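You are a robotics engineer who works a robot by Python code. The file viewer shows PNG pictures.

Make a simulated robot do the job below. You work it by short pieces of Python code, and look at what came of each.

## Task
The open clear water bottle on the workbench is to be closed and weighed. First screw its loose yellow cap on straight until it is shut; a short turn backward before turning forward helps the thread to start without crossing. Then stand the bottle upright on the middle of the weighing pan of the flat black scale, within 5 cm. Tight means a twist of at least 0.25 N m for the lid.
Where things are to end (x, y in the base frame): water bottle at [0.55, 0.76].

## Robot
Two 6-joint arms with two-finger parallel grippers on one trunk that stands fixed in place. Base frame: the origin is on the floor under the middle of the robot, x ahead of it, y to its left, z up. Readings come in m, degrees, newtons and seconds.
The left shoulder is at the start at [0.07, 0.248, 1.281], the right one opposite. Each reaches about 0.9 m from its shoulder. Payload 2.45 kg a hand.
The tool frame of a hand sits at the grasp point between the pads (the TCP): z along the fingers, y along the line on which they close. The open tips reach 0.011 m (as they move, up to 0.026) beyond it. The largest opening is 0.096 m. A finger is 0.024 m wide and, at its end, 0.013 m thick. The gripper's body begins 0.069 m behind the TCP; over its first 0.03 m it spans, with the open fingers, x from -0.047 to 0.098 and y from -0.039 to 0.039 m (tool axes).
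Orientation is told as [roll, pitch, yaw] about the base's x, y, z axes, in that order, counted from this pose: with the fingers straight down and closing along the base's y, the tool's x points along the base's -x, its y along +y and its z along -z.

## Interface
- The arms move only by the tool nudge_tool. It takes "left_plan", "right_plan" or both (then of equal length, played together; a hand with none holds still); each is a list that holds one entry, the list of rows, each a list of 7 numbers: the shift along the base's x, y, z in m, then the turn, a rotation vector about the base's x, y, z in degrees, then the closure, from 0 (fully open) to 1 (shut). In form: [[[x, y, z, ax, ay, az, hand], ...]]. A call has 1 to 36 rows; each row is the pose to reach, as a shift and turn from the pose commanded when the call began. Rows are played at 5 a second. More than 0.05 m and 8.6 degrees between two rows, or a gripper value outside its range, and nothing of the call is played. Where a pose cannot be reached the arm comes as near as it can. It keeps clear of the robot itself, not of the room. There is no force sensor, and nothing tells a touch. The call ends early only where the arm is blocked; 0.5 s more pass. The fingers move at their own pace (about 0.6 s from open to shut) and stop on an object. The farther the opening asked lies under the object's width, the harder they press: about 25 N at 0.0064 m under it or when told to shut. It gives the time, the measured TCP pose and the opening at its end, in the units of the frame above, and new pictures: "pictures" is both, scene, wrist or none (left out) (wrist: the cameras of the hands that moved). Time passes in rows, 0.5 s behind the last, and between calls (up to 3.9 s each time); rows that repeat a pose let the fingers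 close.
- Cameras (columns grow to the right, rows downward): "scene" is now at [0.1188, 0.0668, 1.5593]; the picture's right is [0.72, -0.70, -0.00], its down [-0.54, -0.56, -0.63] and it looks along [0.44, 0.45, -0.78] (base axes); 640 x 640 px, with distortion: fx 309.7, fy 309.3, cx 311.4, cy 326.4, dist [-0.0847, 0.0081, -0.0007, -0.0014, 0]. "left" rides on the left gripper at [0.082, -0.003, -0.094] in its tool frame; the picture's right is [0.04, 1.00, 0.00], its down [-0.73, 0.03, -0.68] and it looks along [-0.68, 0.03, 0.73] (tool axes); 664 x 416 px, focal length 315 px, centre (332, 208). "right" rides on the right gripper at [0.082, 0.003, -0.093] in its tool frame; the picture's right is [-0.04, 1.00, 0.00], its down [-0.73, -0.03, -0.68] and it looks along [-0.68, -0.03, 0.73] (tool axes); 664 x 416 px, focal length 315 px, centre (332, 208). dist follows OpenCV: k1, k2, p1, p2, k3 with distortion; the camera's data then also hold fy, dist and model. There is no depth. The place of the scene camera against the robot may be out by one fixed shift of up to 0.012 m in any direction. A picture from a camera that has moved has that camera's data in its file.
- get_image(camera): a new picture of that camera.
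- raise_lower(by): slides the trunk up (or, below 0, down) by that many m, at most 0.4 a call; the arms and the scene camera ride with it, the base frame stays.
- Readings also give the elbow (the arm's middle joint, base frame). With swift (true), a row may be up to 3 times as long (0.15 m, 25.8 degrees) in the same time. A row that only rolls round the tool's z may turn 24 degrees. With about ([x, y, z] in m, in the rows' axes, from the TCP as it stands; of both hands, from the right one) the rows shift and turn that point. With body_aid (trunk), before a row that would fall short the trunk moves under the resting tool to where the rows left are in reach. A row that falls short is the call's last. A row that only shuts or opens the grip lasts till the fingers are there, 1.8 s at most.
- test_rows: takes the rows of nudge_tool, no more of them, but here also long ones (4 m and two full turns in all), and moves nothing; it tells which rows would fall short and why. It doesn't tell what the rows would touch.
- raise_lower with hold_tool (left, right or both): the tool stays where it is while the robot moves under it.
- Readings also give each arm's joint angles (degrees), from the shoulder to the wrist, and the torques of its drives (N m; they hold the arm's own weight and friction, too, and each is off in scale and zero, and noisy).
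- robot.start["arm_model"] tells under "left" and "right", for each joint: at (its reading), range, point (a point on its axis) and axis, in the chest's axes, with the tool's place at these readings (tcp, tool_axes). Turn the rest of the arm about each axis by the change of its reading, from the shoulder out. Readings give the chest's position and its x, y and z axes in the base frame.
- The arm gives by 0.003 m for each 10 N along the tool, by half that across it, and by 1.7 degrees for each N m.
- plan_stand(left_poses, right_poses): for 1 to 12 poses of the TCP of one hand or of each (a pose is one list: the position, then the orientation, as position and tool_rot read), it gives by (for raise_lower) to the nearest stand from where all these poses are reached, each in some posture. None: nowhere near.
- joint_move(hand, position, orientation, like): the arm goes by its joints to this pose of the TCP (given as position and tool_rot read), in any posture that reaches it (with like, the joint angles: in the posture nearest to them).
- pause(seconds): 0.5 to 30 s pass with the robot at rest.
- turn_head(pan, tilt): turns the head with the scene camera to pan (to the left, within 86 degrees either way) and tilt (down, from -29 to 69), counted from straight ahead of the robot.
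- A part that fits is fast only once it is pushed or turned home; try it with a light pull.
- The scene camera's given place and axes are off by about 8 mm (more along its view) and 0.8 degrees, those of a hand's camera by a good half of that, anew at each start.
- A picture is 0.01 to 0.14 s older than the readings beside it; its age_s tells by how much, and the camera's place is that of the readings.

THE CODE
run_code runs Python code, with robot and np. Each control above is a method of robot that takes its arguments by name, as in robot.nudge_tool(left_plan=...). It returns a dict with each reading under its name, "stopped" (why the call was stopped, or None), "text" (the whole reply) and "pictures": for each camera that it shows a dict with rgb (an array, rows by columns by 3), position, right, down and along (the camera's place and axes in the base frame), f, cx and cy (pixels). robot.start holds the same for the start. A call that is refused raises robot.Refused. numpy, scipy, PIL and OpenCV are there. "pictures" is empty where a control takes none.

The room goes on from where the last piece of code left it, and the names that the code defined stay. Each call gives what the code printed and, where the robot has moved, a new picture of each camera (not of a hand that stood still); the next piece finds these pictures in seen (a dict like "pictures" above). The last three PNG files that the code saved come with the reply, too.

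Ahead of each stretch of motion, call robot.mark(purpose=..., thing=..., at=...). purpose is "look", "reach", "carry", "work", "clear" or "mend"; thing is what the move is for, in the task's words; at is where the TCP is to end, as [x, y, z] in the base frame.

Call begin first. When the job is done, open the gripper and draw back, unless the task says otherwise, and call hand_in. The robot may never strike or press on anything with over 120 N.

Request:
begin()

```text
The code runs in /workdir/runs/start0.
time_s: 0.0
left_position: [0.4422, 0.4716, 1.2219]
left_tool_rot: [-0.1, 0.0, 0.1]
left_width: 0.096
left_joint angles: [170.4, 46.5, 0.0, 108.6, -50.6, -67.8, 14.4]
left_joint torques: [11.11, -13.8, -0.07, -5.52, 0.14, -0.08, 0.11]
left_elbow: [0.1432, 0.5187, 1.5306]
right_position: [0.6802, -0.2471, 1.1897]
right_tool_rot: [-0.1, 0.0, 0.0]
right_width: 0.0961
right_joint angles: [129.8, 0.0, 0.0, 64.0, 0.0, -65.6, 0.0]
right_joint torques: [31.79, 1.88, -1.51, -9.24, 0.19, -0.12, 0.19]
right_elbow: [0.376, -0.2507, 1.4957]
trunk travel left (down, up): [-0.765, 0.075]
chest position: [0.004, 0.0015, 1.2804]
chest axes: [[1.0, 0.0, -0.0037], [0.0, 1.0, -0.0013], [0.0037, 0.0013, 1.0]]
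head pan, tilt: [45.9, 50.9]
at 0 s; pictures: scene, right, left
```

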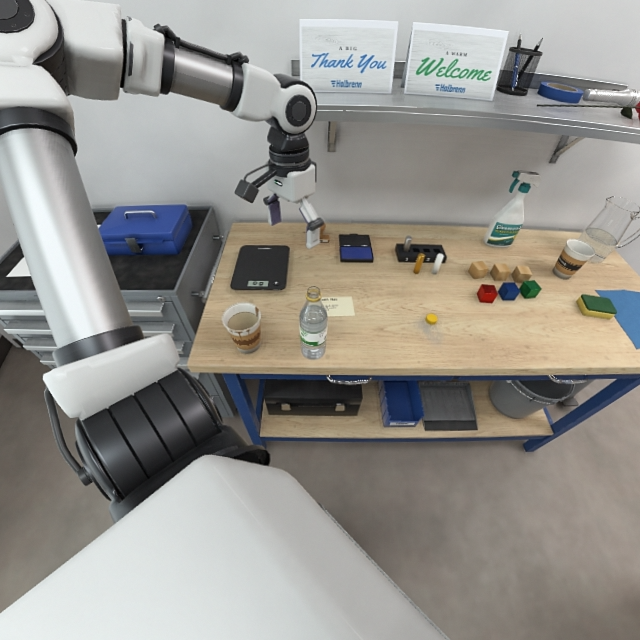

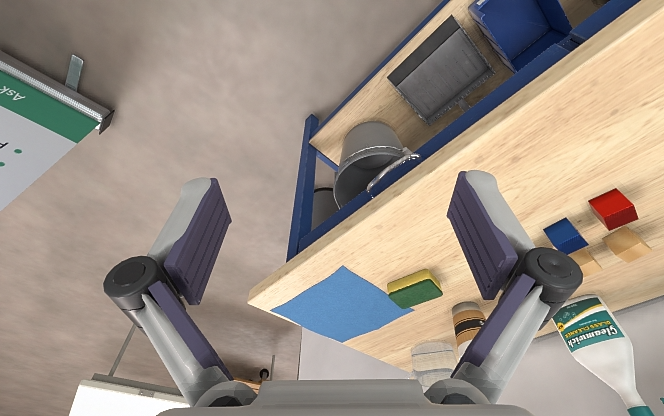

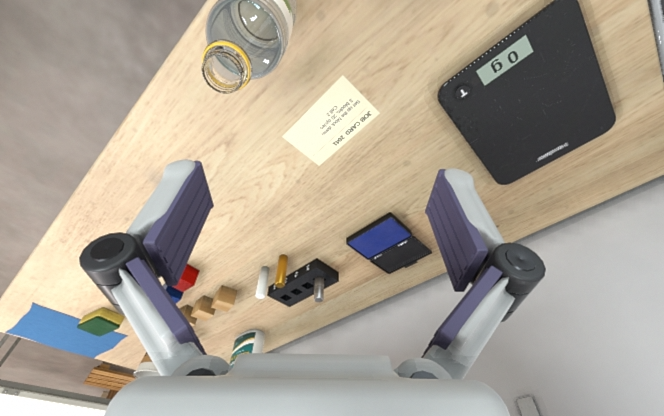

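```python
import cv2, os
from PIL import Image
S=robot.start
print(S.keys())
for k,p in S['pictures'].items():
    print(k,{a:(b if a!='rgb' else b.shape) for a,b in p.items()})
print(S['arm_model'])
print(S['text'])
print(os.listdir('.'))
def crop(rgb,x0,y0,x1,y1,s,name):
    im=cv2.resize(rgb[y0:y1,x0:x1],None,fx=s,fy=s,interpolation=cv2.INTER_CUBIC)
    Image.fromarray(im).save(name)
sc=S['pictures']['scene']
crop(sc['rgb'],200,210,460,390,4,'a.png')
crop(S['pictures']['left']['rgb'],170,0,400,170,4,'b.png')
```

```text
dict_keys(['stopped', 'text', 'time_s', 'left_position', 'left_tool_rot', 'left_width', 'left_joint angles', 'left_joint torques', 'left_elbow', 'right_position', 'right_tool_rot', 'right_width', 'right_joint angles', 'right_joint torques', 'right_elbow', 'trunk travel left (down, up)', 'chest position', 'chest axes', 'head pan, tilt', 'pictures', 'arm_model'])
scene {'position': array([0.1188, 0.0668, 1.5593]), 'right': array([ 0.7181, -0.6959, -0.0018]), 'down': array([-0.5422, -0.5579, -0.6283]), 'along': array([ 0.4362,  0.4522, -0.7779]), 'f': 309.7, 'cx': 311.4, 'cy': 326.4, 'fy': 309.3, 'dist': array([-0.0847,  0.0081, -0.0007, -0.0014,  0.    ]), 'model': 'radial', 'age_s': 0.04, 'rgb': (640, 640, 3)}
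right {'position': array([ 0.5974, -0.2458,  1.2825]), 'right': array([ 0.0399,  0.9992, -0.003 ]), 'down': array([ 0.7348, -0.0273,  0.6777]), 'along': array([ 0.6771, -0.0292, -0.7354]), 'f': 315.1, 'cx': 332.0, 'cy': 208.0, 'age_s': 0.034, 'rgb': (416, 664, 3)}
left {'position': array([0.3594, 0.469 , 1.3167]), 'right': array([-0.0397,  0.9992, -0.0015]), 'down': array([0.7337, 0.0302, 0.6787]), 'along': array([ 0.6782,  0.026 , -0.7344]), 'f': 315.1, 'cx': 332.0, 'cy': 208.0, 'age_s': 0.027, 'rgb': (416, 664, 3)}
{'left': {'at': [170.35, 46.53, 0.0, 108.57, -50.58, -67.83, 14.45], 'range': [[-66.0, 170.0], [-23.0, 147.0], [0.0, 0.0], [2.0, 144.0], [-164.0, 164.0], [-115.0, 115.0], [-172.0, 172.0]], 'point': [[0.0652, 0.1743, 0.0007], [0.0652, 0.2466, 0.0008], [0.0779, 0.3283, 0.0774], [0.1382, 0.519, 0.2511], [0.2408, 0.5173, 0.2324], [0.4311, 0.4685, 0.1538], [0.4314, 0.4686, 0.0988]], 'axis': [[0.0, -1.0, -0.0013], [-0.9865, -0.0002, 0.1639], [0.0, 0.0, 0.0], [-0.1189, 0.6889, -0.7151], [-0.8992, 0.2306, 0.3717], [-0.2497, -0.9683, -0.0034], [-0.0066, -0.0018, 1.0]], 'slides': [False, False, False, False, False, False, False], 'tcp': [0.4324, 0.4689, -0.0528], 'tool_axes': [[-1.0, 0.0002, -0.0066], [0.0002, 1.0, 0.0018], [0.0066, 0.0018, -1.0]]}, 'right': {'at': [129.85, 0.05, 0.0, 64.05, -0.03, -65.64, -0.01], 'range': [[-66.0, 170.0], [-23.0, 147.0], [0.0, 0.0], [2.0, 144.0], [-164.0, 164.0], [-115.0, 115.0], [-172.0, 172.0]], 'point': [[0.0652, -0.1776, 0.0003], [0.0652, -0.2499, 0.0002], [0.1515, -0.25, 0.0727], [0.3728, -0.2504, 0.2183], [0.4764, -0.2505, 0.2061], [0.6697, -0.2504, 0.1201], [0.6701, -0.2504, 0.0651]], 'axis': [[0.0, -1.0, -0.0013], [0.6436, 0.001, -0.7654], [0.0, 0.0, 0.0], [0.0006, 1.0, 0.0018], [0.9136, 0.0002, -0.4065], [-0.0004, -1.0, -0.0013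], [0.0064, 0.0013, -1.0]], 'slides': [False, False, False, False, False, False, False], 'tcp': [0.671, -0.2502, -0.0865], 'tool_axes': [[-1.0, 0.0003, -0.0064], [0.0003, 1.0, 0.0013], [0.0064, 0.0013, -1.0]]}}
time_s: 0.0
left_position: [0.4422, 0.4716, 1.2219]
left_tool_rot: [-0.1, 0.0, 0.1]
left_width: 0.096
left_joint angles: [170.4, 46.5, 0.0, 108.6, -50.6, -67.8, 14.4]
left_joint torques: [11.11, -13.8, -0.07, -5.52, 0.14, -0.08, 0.11]
left_elbow: [0.1432, 0.5187, 1.5306]
right_position: [0.6802, -0.2471, 1.1897]
right_tool_rot: [-0.1, 0.0, 0.0]
right_width: 0.0961
right_joint angles: [129.8, 0.0, 0.0, 64.0, 0.0, -65.6, 0.0]
right_joint torques: [31.79, 1.88, -1.51, -9.24, 0.19, -0.12, 0.19]
right_elbow: [0.376, -0.2507, 1.4957]
trunk travel left (down, up): [-0.765, 0.075]
chest position: [0.004, 0.0015, 1.2804]
chest axes: [[1.0, 0.0, -0.0037], [0.0, 1.0, -0.0013], [0.0037, 0.0013, 1.0]]
head pan, tilt: [45.9, 50.9]
['now.json', '.link', '.new', '.mark', '.shown', 'printed.txt', 'pics']
at 0 s; pictures: a.png, b.png
```

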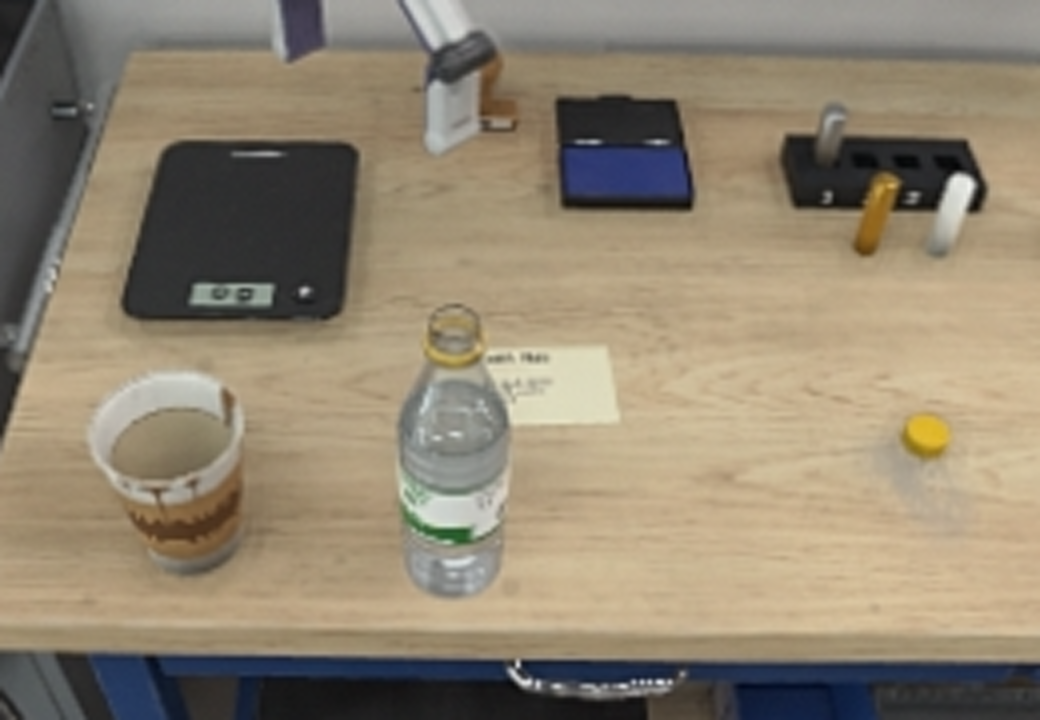

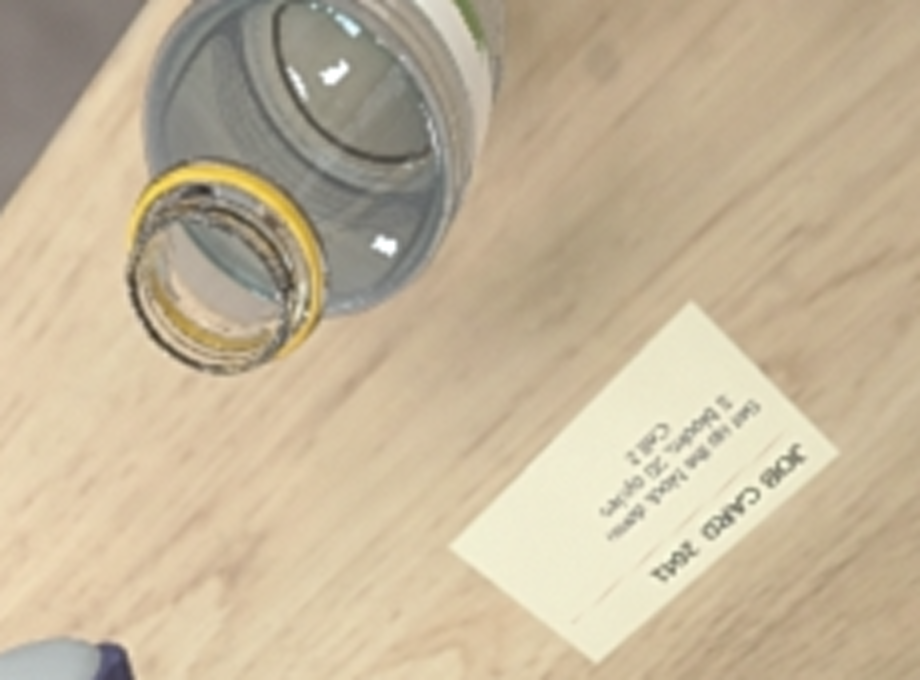

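```python
def ray(p,u,v):
    if 'dist' in p:
        K=np.array([[p['f'],0,p['cx']],[0,p['fy'],p['cy']],[0,0,1]])
        x,y=cv2.undistortPoints(np.array([[[u,v]]],float),K,np.array(p['dist'],float))[0,0]
    else:
        x=(u-p['cx'])/p['f'];y=(v-p['cy'])/p['f']
    d=x*np.array(p['right'])+y*np.array(p['down'])+np.array(p['along'])
    return np.array(p['position']),d/np.linalg.norm(d)
def proj(p,X):
    X=np.atleast_2d(X)-p['position']
    c=np.stack([X@p['right'],X@p['down'],X@p['along']],1)
    x=c[:,0]/c[:,2];y=c[:,1]/c[:,2]
    if 'dist' in p:
        k1,k2,p1,p2,k3=p['dist'];r2=x*x+y*y
        f=1+k1*r2+k2*r2**2+k3*r2**3
        x,y=x*f+2*p1*x*y+p2*(r2+2*x*x),y*f+p1*(r2+2*y*y)+2*p2*x*y
    return np.stack([p['f']*x+p['cx'],p.get('fy',p['f'])*y+p['cy']],1)
def tri(*rs):
    A=np.zeros((3,3));b=np.zeros(3)
    for o,d in rs:
        M=np.eye(3)-np.outer(d,d);A+=M;b+=M@o
    X=np.linalg.solve(A,b)
    return X,[round(float(np.linalg.norm(np.cross(X-o,d))),4) for o,d in rs]
def onz(p,u,v,z):
    o,d=ray(p,u,v);return o+d*(z-o[2])/d[2]
np.set_printoptions(precision=4,suppress=True)
L0=S['pictures']['left'];R0=S['pictures']['right']
def a(u,v):return (200+(u+.5)/4-.5,210+(v+.5)/4-.5)
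def b(u,v):return (170+(u+.5)/4-.5,(v+.5)/4-.5)
print('mouth',tri(ray(sc,*a(454,323)),ray(L0,*b(213,288))))
print('card fr',tri(ray(sc,*a(620,422)),ray(L0,*b(449,546))))
print('card br',tri(ray(sc,*a(608,346)),ray(L0,*b(596,662))))
print('T',tri(ray(sc,*a(306,293)),ray(L0,462,93)))
print('logo',tri(ray(sc,*a(258,154)),ray(L0,553,153)))
print('disp',tri(ray(sc,*a(232,295)),ray(L0,505,61)))
crop(sc['rgb'],400,240,640,400,4,'a.png')
crop(L0['rgb'],0,240,300,400,4,'b.png')
crop(R0['rgb'],364,150,664,400,3,'c.png')
```

```text
mouth (array([0.4403, 0.3986, 1.1038]), [0.0033, 0.0033])
card fr (array([0.6118, 0.4008, 0.8868]), [0.0021, 0.0021])
card br (array([0.6645, 0.458 , 0.8854]), [0.002, 0.002])
T (array([0.5267, 0.6478, 0.9039]), [0.0018, 0.0018])
logo (array([0.6264, 0.8359, 0.882 ]), [0.0012, 0.0012])
disp (array([0.4852, 0.6886, 0.9021]), [0.0024, 0.0024])
at 0 s; pictures: a.png, b.png, c.png
```

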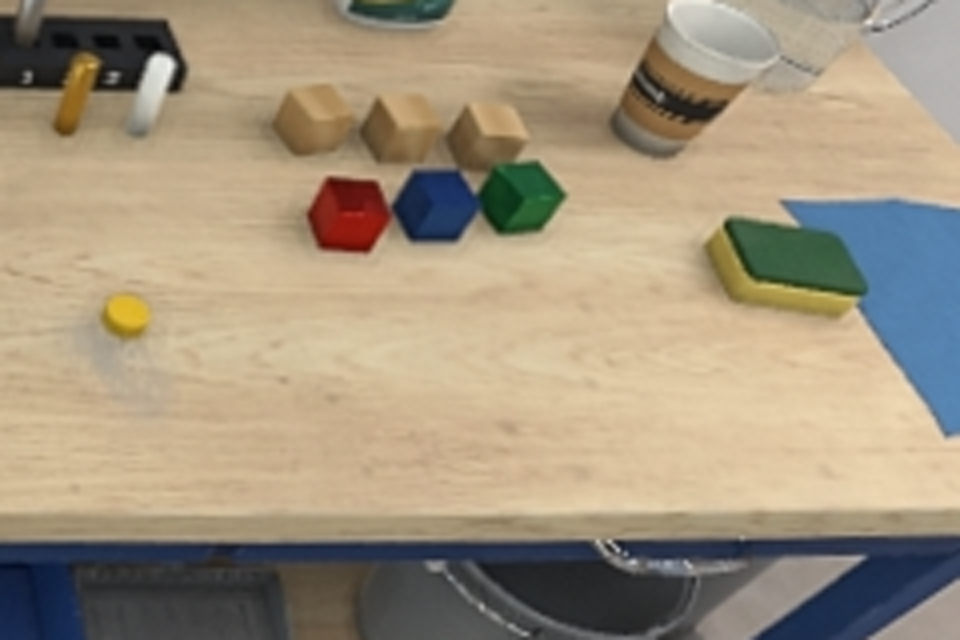

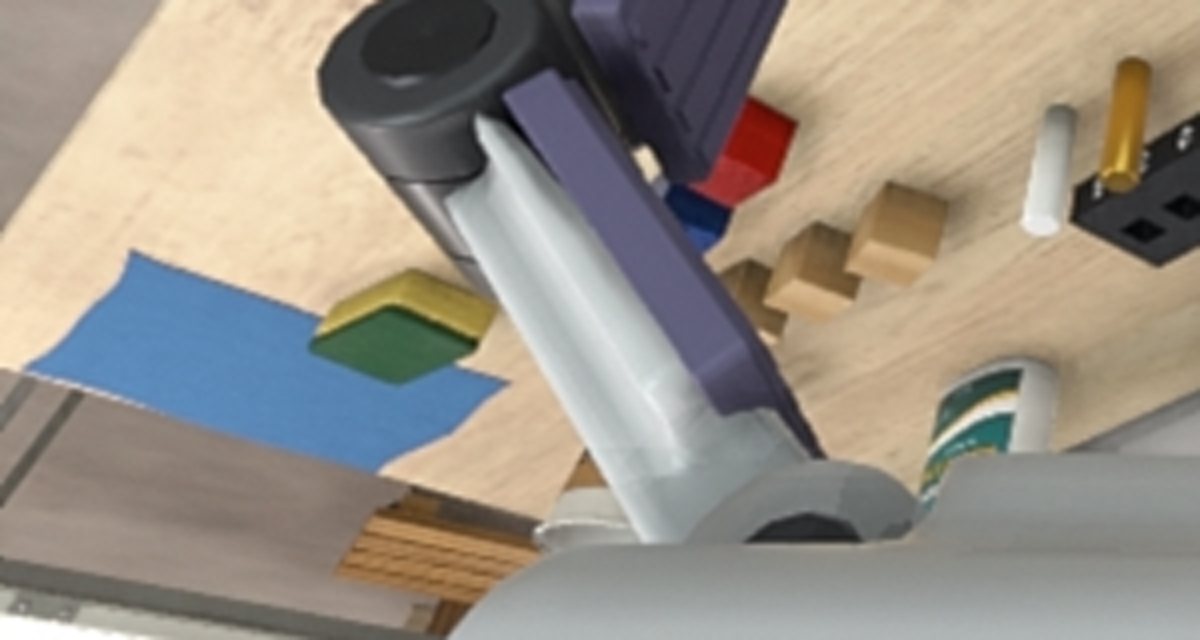

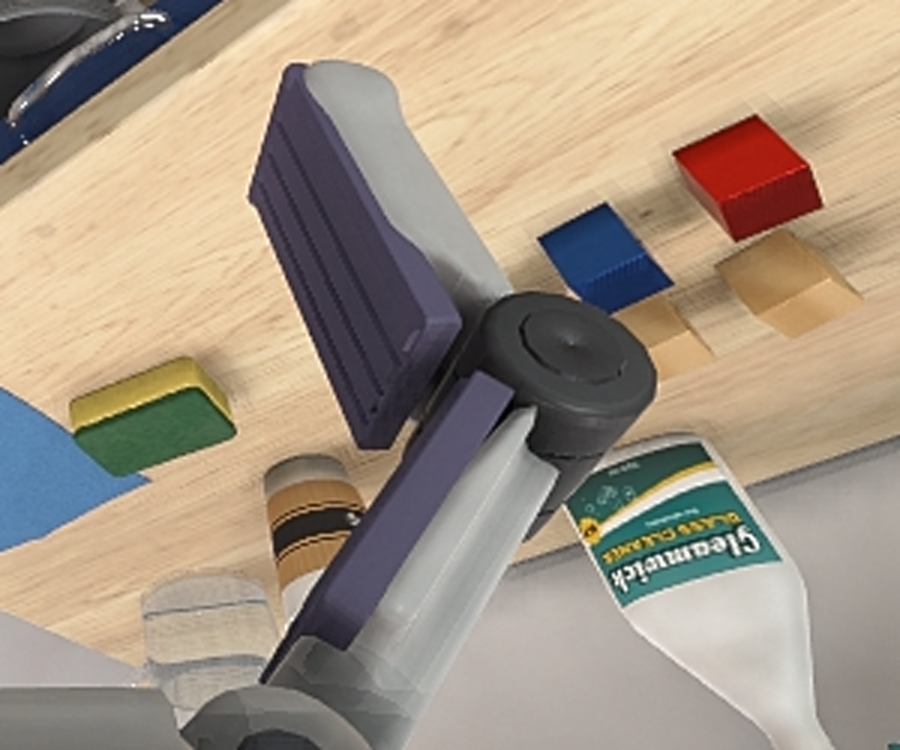

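```python
crop(R0['rgb'],230,240,460,360,4,'a.png')
crop(L0['rgb'],400,0,664,220,4,'b.png')
crop(L0['rgb'],240,190,460,320,4,'c.png')
for z in (0.88,0.89,0.9):
    print(z,'cap',onz(sc,431.4,318.2,z+0.012),'bottle base',onz(sc,*a(454,560),z),'cup',onz(sc,*a(195,540),z))
    print(' edge',onz(sc,187,367,z),onz(sc,400,367,z),onz(sc,630,367,z),'back',onz(sc,233,222,z))
```

```text
0.88 cap [0.761  0.2363 0.892 ] bottle base [0.4477 0.4014 0.88  ] cup [0.3335 0.5348 0.88  ]
 edge [0.1752 0.5885 0.88  ] [0.5696 0.2064 0.88  ] [ 1.0381 -0.2672  0.88  ] back [0.6473 1.0591 0.88  ]
0.89 cap [0.7513 0.2338 0.902 ] bottle base [0.4428 0.3965 0.89  ] cup [0.3304 0.5279 0.89  ]
 edge [0.1744 0.5809 0.89  ] [0.5629 0.2044 0.89  ] [ 1.0246 -0.2622  0.89  ] back [0.6395 1.0445 0.89  ]
0.9 cap [0.7417 0.2312 0.912 ] bottle base [0.438  0.3915 0.9   ] cup [0.3272 0.521  0.9   ]
 edge [0.1735 0.5732 0.9   ] [0.5563 0.2023 0.9   ] [ 1.0111 -0.2573  0.9   ] back [0.6317 1.0299 0.9   ]
at 0 s; pictures: a.png, b.png, c.png
```

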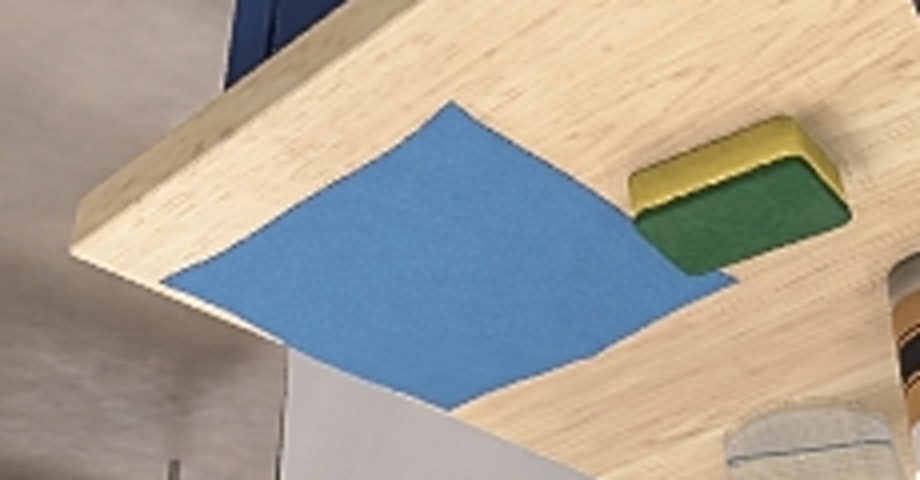

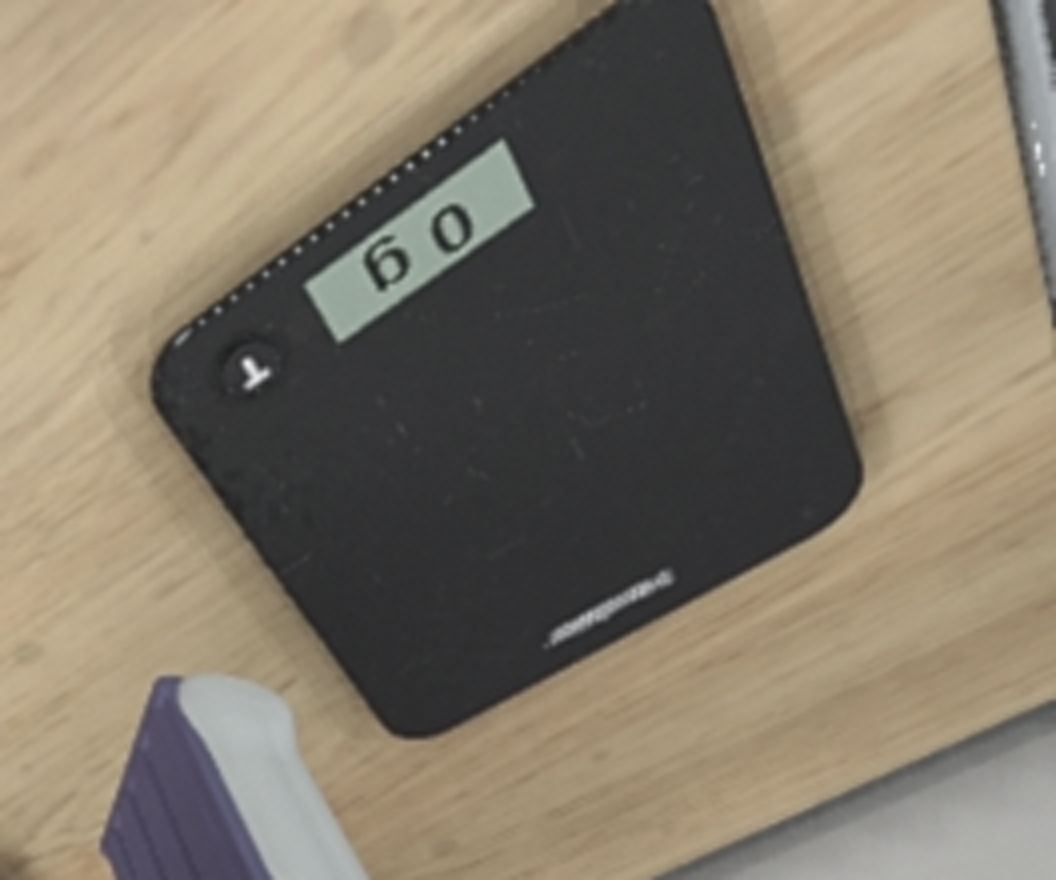

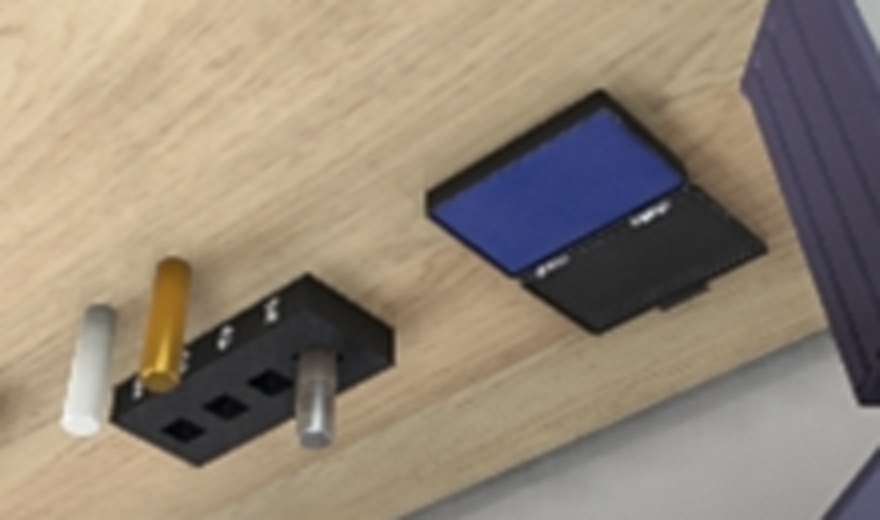

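```python
from scipy.optimize import least_squares
from scipy.spatial.transform import Rotation as Rot
def cp(x0,y0,s):return lambda u,v:(x0+(u+.5)/s-.5,y0+(v+.5)/s-.5)
a2=cp(400,240,4);lb=cp(400,0,4);lc=cp(240,190,4);ld=cp(0,240,4);ra=cp(230,240,4);rc=cp(364,150,3)
pts={
'cardfr':({'s':a(620,422),'l':b(449,546)},'t'),
'cardbr':({'s':a(608,346),'l':b(596,662)},'t'),
'T':({'s':a(306,293),'l':lb(254,373)},None),
'd1':({'s':a(189,306),'l':lb(504,139)},'s'),
'd2':({'s':a(273,306),'l':lb(304,285)},'s'),
'd3':({'s':a(274,284),'l':lb(338,344)},'s'),
'd4':({'s':a(192,284),'l':lb(535,207)},'s'),
'logo':({'s':a(258,154),'l':lb(610,608)},'s'),
'i1':({'s':a(566,197),'l':lc(604,107)},'i'),
'i2':({'s':a(688,197),'l':lc(433,210)},'i'),
'i3':({'s':a(683,148),'l':lc(515,274)},'i'),
'i4':({'s':a(563,148),'l':lc(684,181)},'i'),
'gold':({'s':a(886,181),'l':lc(160,380)},None),
'white':({'s':a(960,181),'l':lc(81,423)},None),
'silv':({'s':a(835,110),'l':lc(316,436)},None),
'h1':({'s':a(865,161),'l':lc(270,382)},'h'),
'h2':({'s':a(906,161),'l':lc(226,406)},'h'),
'h3':({'s':a(947,162),'l':lc(182,430)},'h'),
'c1':({'s':a2(783,200),'l':ld(512,381),'r':ra(739,281)},'t'),
'c2':({'s':a2(946,435),'l':ld(133,250),'r':ra(452,101)},'t'),
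'c3':({'l':ld(25,371),'r':ra(161,282)},'t'),
'mouth':({'s':a(454,323),'l':b(213,288)},None),
}
cams0={'s':sc,'l':L0,'r':R0}
def adj(p,q):
    R=Rot.from_rotvec(q[3:]).as_matrix();o=dict(p)
    o['position']=p['position']+q[:3]
    for k in('right','down','along'):o[k]=R@p[k]
    return o
names=list(pts);pl=['t','s','i','h']
X0=[tri(*[ray(cams0[c],*uv) for c,uv in pts[n][0].items()])[0] for n in names]
sig={'s':(0.007,0.5),'l':(0.003,0.3),'r':(0.003,0.3)}
def res(x):
    r=[];cs={}
    for i,c in enumerate('slr'):
        q=x[6*i:6*i+6];cs[c]=adj(cams0[c],q)
        r+=list(q[:3]/sig[c][0])+list(np.degrees(q[3:])/sig[c][1])
    for j,n in enumerate(names):
        X=x[22+3*j:25+3*j]
        for c,uv in pts[n][0].items(): r+=list((proj(cs[c],X)[0]-uv)/0.5)
        if pts[n][1]: r.append((X[2]-x[18+pl.index(pts[n][1])])/0.001)
    return np.array(r)
x0=np.concatenate([np.zeros(18),[.885,.9,.9,.9],np.ravel(X0)])
sol=least_squares(res,x0,loss='soft_l1');x=sol.x
print(sol.cost,x[:18].reshape(3,6),x[18:22])
C=np.linalg.inv(sol.jac.T@sol.jac);sd=np.sqrt(np.diag(C));print(sd[18:22])
for j,n in enumerate(names):print(n,x[22+3*j:25+3*j],sd[22+3*j:25+3*j])
scA=adj(sc,x[:6]);LA=adj(L0,x[6:12]);zt=x[18]
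print('cap',onz(scA,431.4,318.2,zt+0.012),'cup',onz(scA,*a(195,540),zt),'base',onz(scA,*a(454,560),zt))
for uv in [(165,142),(360,142),(343,320),(120,318)]:print(onz(scA,*a(*uv),x[19]))
crop(sc['rgb'],215,275,345,370,8,'a.png')
crop(sc['rgb'],411,298,451,338,16,'b.png')
```

```text
6.24432133426778 [[-0.0035  0.0074 -0.0059  0.0042 -0.0063 -0.0002]
 [ 0.001  -0.0003  0.0023  0.0018  0.0002  0.0033]
 [-0.0004 -0.0007 -0.001  -0.0045  0.0025 -0.    ]] [0.8991 0.914  0.9111 0.9246]
[0.0056 0.0067 0.006  0.0057]
cardfr [0.6048 0.4042 0.8991] [0.0037 0.0031 0.0057]
cardbr [0.6552 0.4599 0.8991] [0.0041 0.0034 0.0057]
T [0.5221 0.6475 0.9139] [0.0041 0.0052 0.0076]
d1 [0.4507 0.6975 0.914 ] [0.0035 0.0055 0.0067]
d2 [0.4939 0.654  0.9141] [0.0036 0.005  0.0067]
d3 [0.5114 0.6715 0.9141] [0.0038 0.0052 0.0067]
d4 [0.4682 0.7153 0.914 ] [0.0036 0.0058 0.0067]
logo [0.6049 0.8103 0.914 ] [0.0049 0.0072 0.0068]
i1 [0.7529 0.5916 0.911 ] [0.0051 0.0044 0.006 ]
i2 [0.8259 0.5202 0.9112] [0.0058 0.004  0.006 ]
i3 [0.8747 0.5662 0.911 ] [0.0062 0.0044 0.006 ]
i4 [0.8004 0.6382 0.911 ] [0.0056 0.0049 0.006 ]
gold [0.8923 0.3891 0.9677] [0.0065 0.0034 0.0057]
white [0.9301 0.3469 0.9699] [0.0067 0.0033 0.0056]
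silv [0.9338 0.4662 0.972 ] [0.0071 0.0038 0.0058]
h1 [0.9581 0.4395 0.9245] [0.0066 0.0038 0.0057]
h2 [0.9832 0.4146 0.9245] [0.0068 0.0037 0.0057]
h3 [1.0084 0.3888 0.9248] [0.007  0.0037 0.0057]
c1 [ 1.2753 -0.0844  0.899 ] [0.0093 0.0043 0.0056]
c2 [ 1.1    -0.2485  0.8992] [0.0078 0.0048 0.0056]
c3 [ 1.2689 -0.4224  0.8991] [0.0115 0.0072 0.0059]
mouth [0.4368 0.4016 1.1099] [0.0031 0.0029 0.0048]
cap [0.742  0.2411 0.9111] cup [0.3274 0.5299 0.8991] base [0.4379 0.4008 0.8991]
[0.5581 0.8799 0.914 ]
[0.6777 0.7617 0.914 ]
[0.523  0.6057 0.914 ]
[0.4053 0.7239 0.914 ]
at 0 s; pictures: a.png, b.png
```

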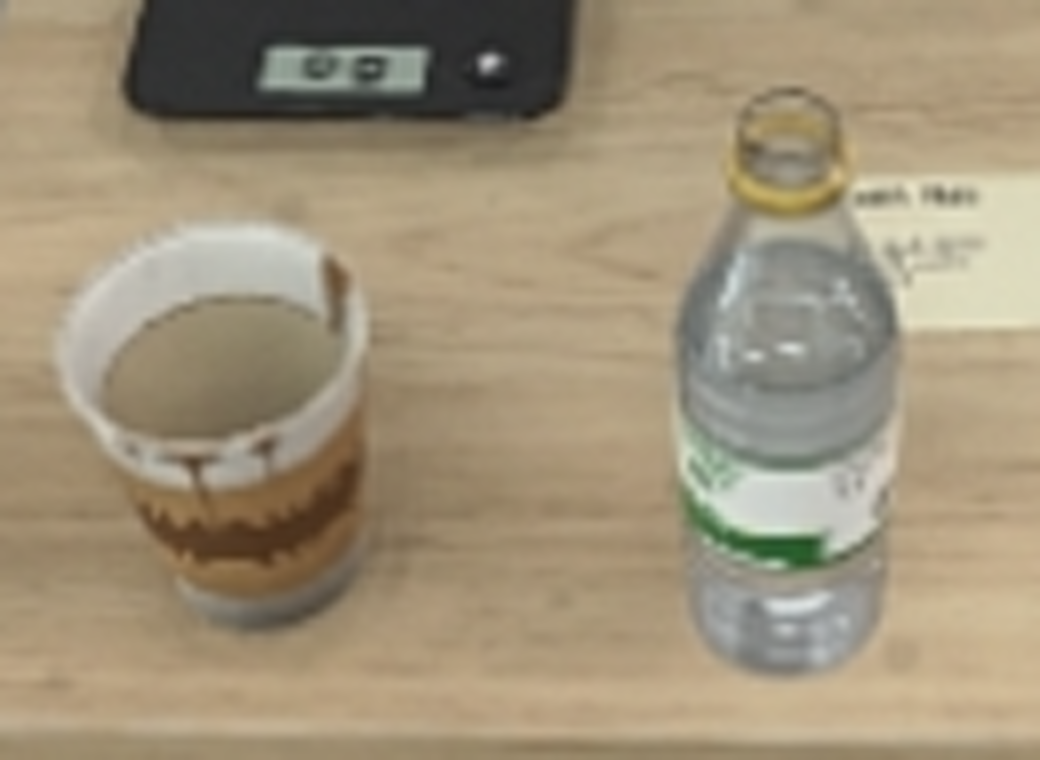

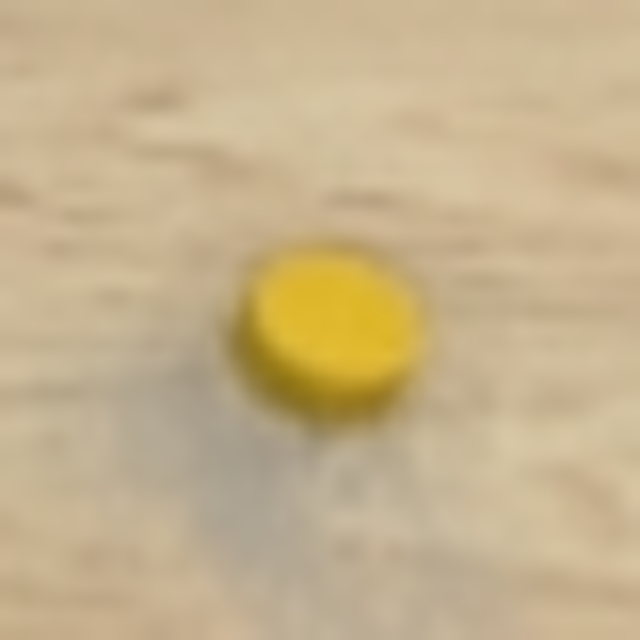

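```python
AM=S['arm_model'];CA=np.array(S['chest axes']).T;CP=np.array(S['chest position'])
R00=np.diag([-1.,1,-1])
def rpy2R(r):return Rot.from_euler('xyz',r,degrees=True).as_matrix()@R00
def R2rpy(R):return Rot.from_matrix(R@R00.T).as_euler('xyz',degrees=True)
def fk(h,q,dz=0,all=False):
    m=AM[h];R=np.eye(3);t=np.zeros(3);P=[]
    for i in range(7):
        p=np.array(m['point'][i]);P.append(CA@(R@p+t)+CP+[0,0,dz])
        if i==2:continue
        ax=np.array(m['axis'][i]);Ri=Rot.from_rotvec(ax/np.linalg.norm(ax)*np.radians(q[i]-m['at'][i])).as_matrix()
        t=t+R@(p-Ri@p);R=R@Ri
    X=CA@(R@np.array(m['tcp'])+t)+CP+[0,0,dz];RR=CA@R@np.array(m['tool_axes']).T
    return (X,RR,np.array(P)) if all else (X,RR)
def ik(h,X,R,q0,dz=0,lim=True):
    idx=[0,1,3,4,5,6];rg=np.array(AM[h]['range'])[idx]
    def full(z):
        q=np.zeros(7);q[idx]=z;return q
    def r(z):
        x,RR=fk(h,full(z),dz);return np.concatenate([(x-X)*1000,np.degrees(Rot.from_matrix(RR@R.T).as_rotvec())*3])
    z0=np.clip(np.array(q0,float)[idx],rg[:,0]+.01,rg[:,1]-.01)
    s=least_squares(r,z0,bounds=(rg[:,0],rg[:,1]))
    return full(s.x),np.linalg.norm(s.fun)
qL0=S['left_joint angles'];qR0=S['right_joint angles']
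print(fk('left',qL0),fk('right',qR0))
for e in (2,5,10,15,20,25,30):
    q=np.array(qL0);q[3]=e;P=fk('left',q,all=True)[2];print(e,np.linalg.norm(P[5]-P[1]))
np.set_printoptions(precision=3,suppress=True,linewidth=150)
for dz in (0,-0.05,-0.1,-0.15):
    print('dz',dz)
    for nm,X in (('cap',[.742,.241,.925]),('capup',[.72,.25,1.05]),('bottle',[.437,.401,1.125]),('bottleup',[.437,.401,1.16]),('scale',[.541,.748,1.14]),('scale2',[.53,.74,1.14])):
        print(nm,*ik('left',np.array(X),rpy2R([0,0,0]),qL0,dz))
print(robot.plan_stand(left_poses=[[.742,.241,.925,0,0,0],[.437,.401,1.125,0,0,0]]))
print(robot.plan_stand(left_poses=[[.55,.76,1.14,0,0,0]]))
print(robot.plan_stand(left_poses=[[.541,.748,1.14,0,0,0]]))
```

```text
(array([0.4363, 0.4702, 1.2257]), array([[-1.    ,  0.0017,  0.004 ],
       [ 0.0017,  1.    ,  0.0011],
       [-0.004 ,  0.0011, -1.    ]])) (array([ 0.675 , -0.2484,  1.1915]), array([[-1.    ,  0.    ,  0.0034],
       [ 0.    ,  1.    , -0.0001],
       [-0.0034, -0.0001, -1.    ]]))
2 0.6879717350536996
5 0.6890513331608566
10 0.689810183822966
15 0.6892673698258507
20 0.6874239504511156
25 0.6842835261482028
30 0.6798522336383374
dz 0
cap [ 84.446  -0.598   0.     15.307  -0.059 -69.141   0.613] 4.66310073786661e-13
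capup [110.055   0.178   0.     49.068  -0.068 -60.989  -0.135] 7.139449808751638e-13
bottle [156.272  38.155   0.    119.909 -53.173 -44.95   25.846] 2.86336091639196e-13
bottleup [160.748  37.071   0.    118.679 -48.539 -49.402  22.391] 5.539396903615641e-12
scale [104.814  46.583   0.     10.417 -10.708 -89.762 -45.599] 0.4869634074963518
scale2 [119.77   48.662   0.     32.398 -22.309 -79.153 -40.206] 8.53753409387407e-14
dz -0.05
cap [ 95.089  -0.618   0.     29.722   0.063 -65.369   0.588] 4.22594662777501e-13
capup [114.438   0.178   0.     49.03   -0.079 -65.41   -0.13 ] 3.765209725540355e-11
bottle [162.493  36.466   0.    117.963 -46.573 -51.295  20.921] 7.152970923911516e-13
bottleup [166.145  34.795   0.    115.862 -42.1   -55.72   17.53 ] 2.8049680820299624e-13
scale [110.667  46.008   0.     10.418 -14.782 -92.921 -45.194] 4.7128358671153805
scale2 [120.832  47.225   0.     25.427 -22.135 -86.884 -41.603] 3.1756986159316584e-13
dz -0.1
cap [101.489  -0.629   0.     34.58    0.138 -66.91    0.561] 3.2673783002472195e-13
capup [117.901   0.176   0.     47.     -0.086 -70.903  -0.128] 2.6044825994079656e-13
bottle [167.529  33.989   0.    114.78  -40.254 -57.632  16.104] 3.382477644836705e-13
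bottleup [170.     31.715   0.    111.555 -35.865 -62.322  12.622] 1.2465117485204324
scale [116.299  45.138   0.     10.416 -18.602 -95.494 -44.815] 11.250060478546132
scale2 [116.571  45.307   0.     10.417 -18.781 -97.772 -44.995] 2.8415768736638403
dz -0.15
cap [106.365  -0.633   0.     35.969   0.191 -70.398   0.541] 3.866626396258401e-13
capup [120.248   0.171   0.     42.659  -0.087 -77.591  -0.131] 2.3059707701298575e-13
bottle [170.     30.13    0.    109.21  -33.401 -64.89   10.587] 5.0707552223373416
bottleup [170.     27.058   0.    103.486 -28.702 -71.282   6.507] 12.670627318333171
scale [121.65   44.003   0.     10.416 -22.131 -97.465 -44.466] 20.064128912556935
scale2 [121.999  44.138   0.     10.417 -22.354 -99.773 -44.636] 11.789425782848552
{'stopped': None, 'text': 'by: None', 'by': None, 'pictures': {}}
{'stopped': None, 'text': 'by: None', 'by': None, 'pictures': {}}
{'stopped': None, 'text': 'by: None', 'by': None, 'pictures': {}}
at 0 s; pictures: scene
```

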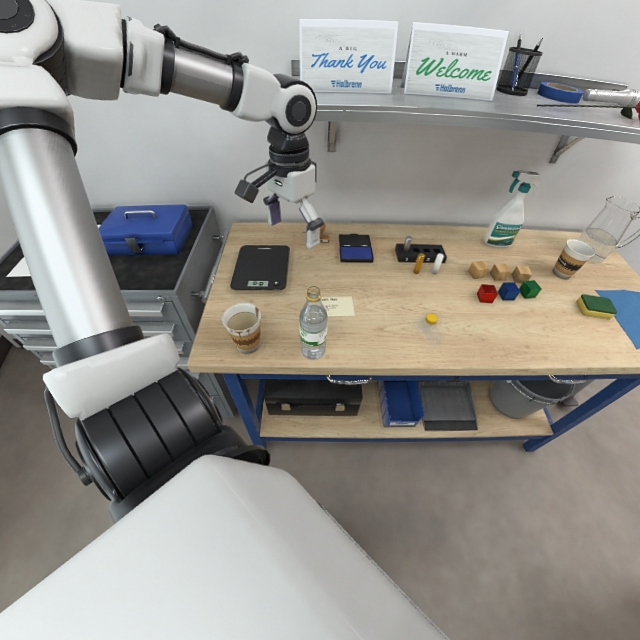

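```python
pL=np.array(S['left_position']);pR=np.array(S['right_position'])
def tr(h,poses,st=None):
    st=st or S
    p0=np.array(st[h+'_position']);R0_=rpy2R(st[h+'_tool_rot'])
    rows=[list(np.array(p[:3])-p0)+list(np.degrees(Rot.from_matrix(rpy2R(p[3:6])@R0_.T).as_rotvec()))+[0] for p in poses]
    rows=[[float(v) for v in r] for r in rows]
    return robot.test_rows(**{h+'_plan':[rows]})['text']
print(tr('left',[[.7,.26,1.1,0,0,0],[.742,.241,.925,0,0,0]]))
print(tr('left',[[.437,.401,1.2,0,0,0],[.437,.401,1.125,0,0,0]]))
print(tr('left',[[.437,.401,1.2,0,0,0],[.541,.748,1.14,0,0,0]]))
print(robot.plan_stand(left_poses=[[.437,.401,1.125,0,0,0]]))
print(robot.plan_stand(left_poses=[[.742,.241,.925,0,0,0]]))
print(robot.plan_stand(left_poses=[[.72,.241,.925,0,0,0]]))
```

```text
every row is in reach
every row is in reach
every row is in reach
{'stopped': None, 'text': 'by: 0.0', 'by': 0.0, 'pictures': {}}
{'stopped': None, 'text': 'by: None', 'by': None, 'pictures': {}}
{'stopped': None, 'text': 'by: -0.1', 'by': -0.1, 'pictures': {}}
at 0 s; pictures: scene
```

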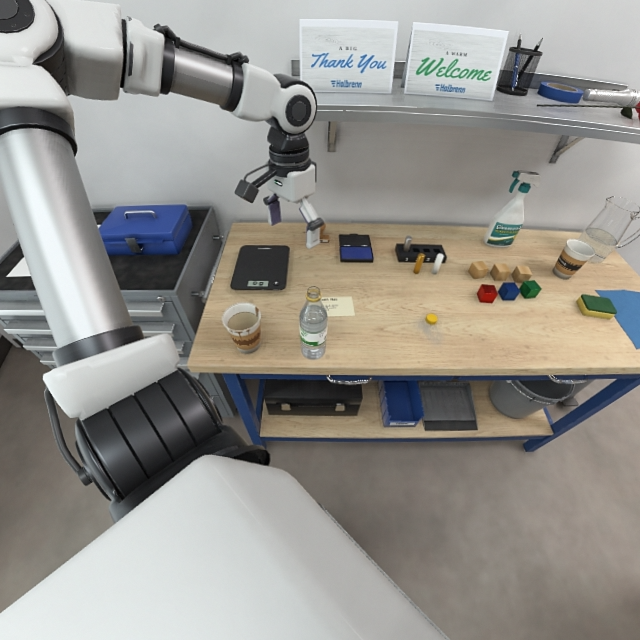

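```python
B=np.array([.437,.401])
rng=np.random.default_rng(0)
def allik(h,X,R,dz=0,n=25):
    rg=np.array(AM[h]['range']);out=[]
    for i in range(n):
        q,e=ik(h,X,R,rng.uniform(rg[:,0],rg[:,1]),dz)
        if not any(np.abs(q-o[0]).max()<2 for o in out):out.append((q,e))
    out.sort(key=lambda o:o[1]);return out
for yaw in (45,60,75,90,105,120):
  for dz in (0,-0.05):
    R=rpy2R([0,-90,yaw]);X=np.array([*B,1.0])
    q,e=ik('right',X,R,qR0,dz);print(yaw,dz,q.round(0),round(e,1),'elbow',fk('right',q,dz,True)[2][3])
im=cv2.resize(sc['rgb'][275:370,280:350],None,fx=10,fy=10,interpolation=cv2.INTER_CUBIC)
th=np.linspace(0,2*np.pi,60)
for z,r in ((.9,.031),(.95,.032),(1.0,.032),(1.04,.032),(1.11,.013)):
    uv=proj(scA,np.c_[B[0]+r*np.cos(th),B[1]+r*np.sin(th),z+0*th])
    for u,v in uv:cv2.circle(im,(int((u-280+.5)*10),int((v-275+.5)*10)),1,(255,0,0),-1)
Image.fromarray(im).save('a.png')
```

```text
45 0 [  47.  -23.    0.    2.  105.  -78. -147.] 266.3 elbow [ 0.302 -0.101  1.023]
45 -0.05 [  53.  -23.    0.    2.  104.  -80. -141.] 283.9 elbow [ 0.326 -0.101  0.996]
60 0 [  50.  -23.    0.    2.  100.  -80. -139.] 246.9 elbow [ 0.313 -0.101  1.033]
60 -0.05 [  55.  -23.    0.    2.   99.  -82. -133.] 263.7 elbow [ 0.335 -0.101  1.008]
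75 0 [  52.  -23.    0.    2.   95.  -82. -133.] 231.0 elbow [ 0.322 -0.101  1.042]
75 -0.05 [  57.  -23.    0.    2.   94.  -85. -128.] 246.8 elbow [ 0.343 -0.101  1.017]
90 0 [  54.  -23.    0.    2.   90.  -85. -128.] 219.5 elbow [ 0.329 -0.101  1.051]
90 -0.05 [  59.  -23.    0.    2.   90.  -88. -123.] 234.2 elbow [ 0.349 -0.101  1.025]
105 0 [  55.  -23.    0.    2.   87.  -88. -125.] 213.7 elbow [ 0.336 -0.101  1.058]
105 -0.05 [  60.  -23.    0.    2.   87.  -91. -120.] 226.9 elbow [ 0.354 -0.101  1.032]
120 0 [  57.  -23.    0.    2.   84.  -91. -122.] 214.1 elbow [ 0.341 -0.101  1.064]
120 -0.05 [  62.  -23.    0.    2.   85.  -94. -117.] 225.6 elbow [ 0.358 -0.101  1.039]
at 0 s; pictures: a.png
```

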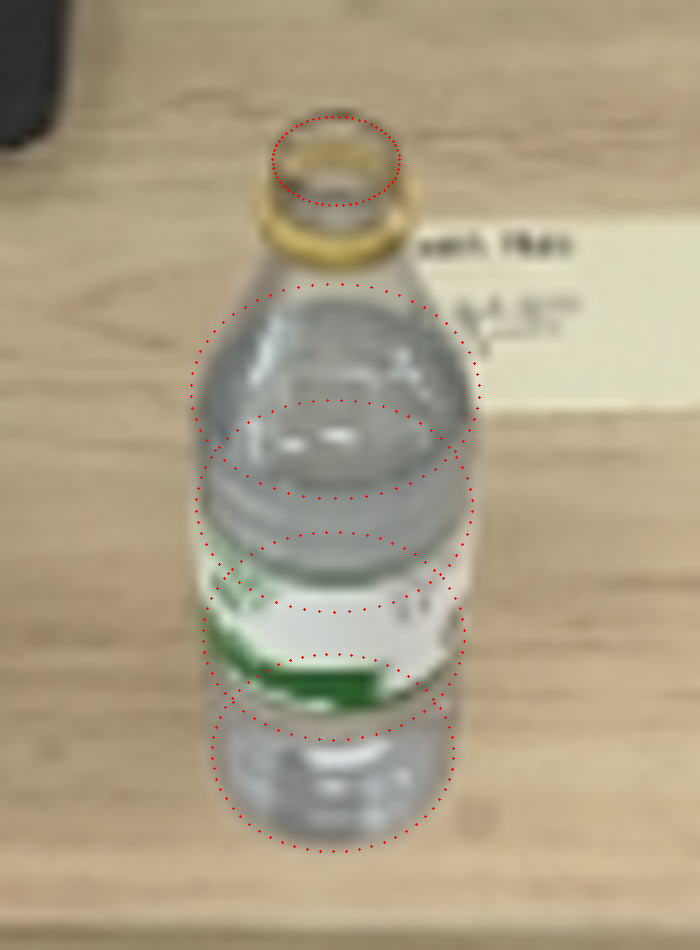

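```python
crop(sc['rgb'],380,300,560,400,5,'a.png')
for uv in [(250,367.3),(400,367.5),(480,367.7),(560,368)]:
    X=onz(scA,*uv,zt);print(X,X[0]+X[1])
for P in ([.715,.125],[.70,.14],[.72,.13]):
  for dz in (0,-0.04):
    print(P,dz,'L',*ik('left',np.array([*P,1.125]),rpy2R([0,0,0]),qL0,dz),'Lup',*ik('left',np.array([*P,1.16]),rpy2R([0,0,0]),qL0,dz))
    for yaw in (55,65,75,85):
        R=rpy2R([0,-90,yaw]);X=np.array([*P,1.01])
        q,e=ik('right',X,R,[60,-15,0,45,100,-70,-140],dz);q2,e2=ik('right',X-R[:,2]*.11,R,q,dz)
        print('   ',yaw,q.round(0),round(e,1),'pre',q2.round(0),round(e2,1),'elbow',fk('right',q,dz,True)[2][3])
```

```text
[0.288 0.471 0.899] 0.7594888807457001
[0.555 0.211 0.899] 0.7658404751497737
[0.701 0.065 0.899] 0.7658686507862189
[ 0.856 -0.093  0.899] 0.7630124484920418
[0.715, 0.125] 0 L [115.099 -11.478   0.     44.695   5.154 -70.04    8.654] 2.5386466607099845e-11 Lup [117.19  -11.345   0.     42.569   5.362 -74.233   8.657] 4.4269545581847155e-13
    55 [  92.  -21.    0.   60.  142.  -64. -161.] 0.0 pre [  99.  -15.    0.   85.  140.  -81. -170.] 0.0 elbow [ 0.42  -0.111  1.259]
    65 [  88.  -18.    0.   51.  126.  -65. -151.] 0.0 pre [  96.  -10.    0.   75.  124.  -79. -162.] 0.0 elbow [ 0.425 -0.131  1.238]
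    75 [  82.  -16.    0.   35.  110.  -67. -138.] 0.0 pre [  91.   -7.    0.   59.  109.  -79. -150.] 0.0 elbow [ 0.423 -0.148  1.199]
    85 [  72.  -14.    0.   10.   95.  -70. -120.] 9.3 pre [  81.   -5.    0.   32.   96.  -82. -132.] 0.0 elbow [ 0.405 -0.157  1.136]
[0.715, 0.125] -0.04 L [117.439 -11.321   0.     42.163   5.379 -74.884   8.668] 9.690971585491697e-13 Lup [118.754 -11.115   0.     38.461   5.407 -79.884   8.819] 4.584248509839445e-12
    55 [  98.  -23.    0.   66.  144.  -66. -159.] 0.0 pre [ 105.  -16.    0.   90.  140.  -82. -168.] 0.0 elbow [ 0.417 -0.104  1.259]
    65 [  95.  -19.    0.   58.  128.  -66. -151.] 0.0 pre [ 102.  -11.    0.   80.  124.  -79. -161.] 0.0 elbow [ 0.426 -0.125  1.24 ]
    75 [  90.  -16.    0.   45.  113.  -68. -140.] 0.0 pre [  97.   -7.    0.   65.  110.  -79. -150.] 0.0 elbow [ 0.43  -0.143  1.209]
    85 [  76.  -14.    0.   14.   96.  -72. -119.] 0.0 pre [  89.   -5.    0.   43.   97.  -83. -134.] 0.0 elbow [ 0.416 -0.156  1.125]
[0.7, 0.14] 0 L [119.141 -10.636   0.     53.496   5.678 -65.333   6.939] 4.179287438687938e-13 Lup [121.49  -10.511   0.     51.763   5.845 -69.398   6.927] 4.978935438360947e-13
    55 [  92.  -23.    0.   62.  143.  -66. -162.] 4.0 pre [  99.  -18.    0.   88.  142.  -83. -171.] 0.0 elbow [ 0.416 -0.101  1.262]
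    65 [  90.  -20.    0.   55.  130.  -66. -154.] 0.0 pre [  97.  -12.    0.   78.  126.  -80. -164.] 0.0 elbow [ 0.422 -0.118  1.247]
    75 [  84.  -17.    0.   41.  114.  -67. -142.] 0.0 pre [  93.   -9.    0.   64.  111.  -79. -153.] 0.0 elbow [ 0.423 -0.136  1.215]
    85 [  71.  -15.    0.   10.   96.  -70. -121.] 3.0 pre [  85.   -7.    0.   41.   98.  -82. -137.] 0.0 elbow [ 0.402 -0.149  1.134]
[0.7, 0.14] -0.04 L [121.786 -10.488   0.     51.437   5.858 -70.018   6.935] 2.766882551502736e-12 Lup [123.55  -10.295   0.     48.541   5.88  -74.662   7.047] 4.977085258329033e-13
    55 [  98.  -23.    0.   66.  142.  -67. -159.] 11.4 pre [ 106.  -19.    0.   93.  143.  -83. -169.] 0.0 elbow [ 0.416 -0.101  1.255]
    65 [  96.  -21.    0.   61.  131.  -67. -153.] 0.0 pre [ 103.  -13.    0.   83.  127.  -80. -163.] 0.0 elbow [ 0.42  -0.112  1.248]
    75 [  92.  -18.    0.   50.  116.  -69. -143.] 0.0 pre [  99.   -9.    0.   69.  112.  -80. -153.] 0.0 elbow [ 0.427 -0.13   1.221]
    85 [  84.  -16.    0.   30.  101.  -72. -128.] 0.0 pre [  92.   -7.    0.   50.   99.  -82. -139.] 0.0 elbow [ 0.425 -0.144  1.169]
[0.72, 0.13] 0 L [113.955 -10.866   0.     42.347   4.638 -71.285   8.458] 2.682052019360658e-13 Lup [115.957 -10.741   0.     40.073   4.835 -75.54    8.468] 1.2354482108496579e-12
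    55 [  91.  -22.    0.   58.  142.  -63. -160.] 0.0 pre [  99.  -16.    0.   84.  140.  -80. -169.] 0.0 elbow [ 0.419 -0.11   1.254]
    65 [  87.  -18.    0.   48.  126.  -64. -150.] 0.0 pre [  96.  -11.    0.   73.  124.  -78. -161.] 0.0 elbow [ 0.424 -0.13   1.231]
    75 [  80.  -16.    0.   30.  109.  -65. -135.] 0.0 pre [  90.   -7.    0.   57.  109.  -78. -149.] 0.0 elbow [ 0.42  -0.147  1.186]
    85 [  72.  -14.    0.   10.   96.  -68. -120.] 13.1 pre [  79.   -5.    0.   27.   96.  -81. -129.] 0.0 elbow [ 0.405 -0.154  1.137]
[0.72, 0.13] -0.04 L [116.188 -10.718   0.     39.635   4.85  -76.206   8.479] 3.354609407090792e-12 Lup [117.33  -10.523   0.     35.599   4.867 -81.369   8.637] 5.054394542027391e-13
    55 [  97.  -23.    0.   64.  144.  -64. -159.] 0.0 pre [ 105.  -17.    0.   89.  141.  -81. -167.] 0.0 elbow [ 0.417 -0.103  1.254]
    65 [  94.  -19.    0.   55.  128.  -65. -150.] 0.0 pre [ 102.  -11.    0.   78.  124.  -78. -160.] 0.0 elbow [ 0.425 -0.124  1.234]
    75 [  88.  -17.    0.   42.  112.  -67. -138.] 0.0 pre [  97.   -8.    0.   63.  110.  -79. -149.] 0.0 elbow [ 0.428 -0.142  1.2  ]
    85 [  75.  -15.    0.   10.   95.  -70. -117.] 3.6 pre [  88.   -6.    0.   40.   97.  -82. -133.] 0.0 elbow [ 0.412 -0.154  1.116]
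at 0 s; pictures: a.png
```

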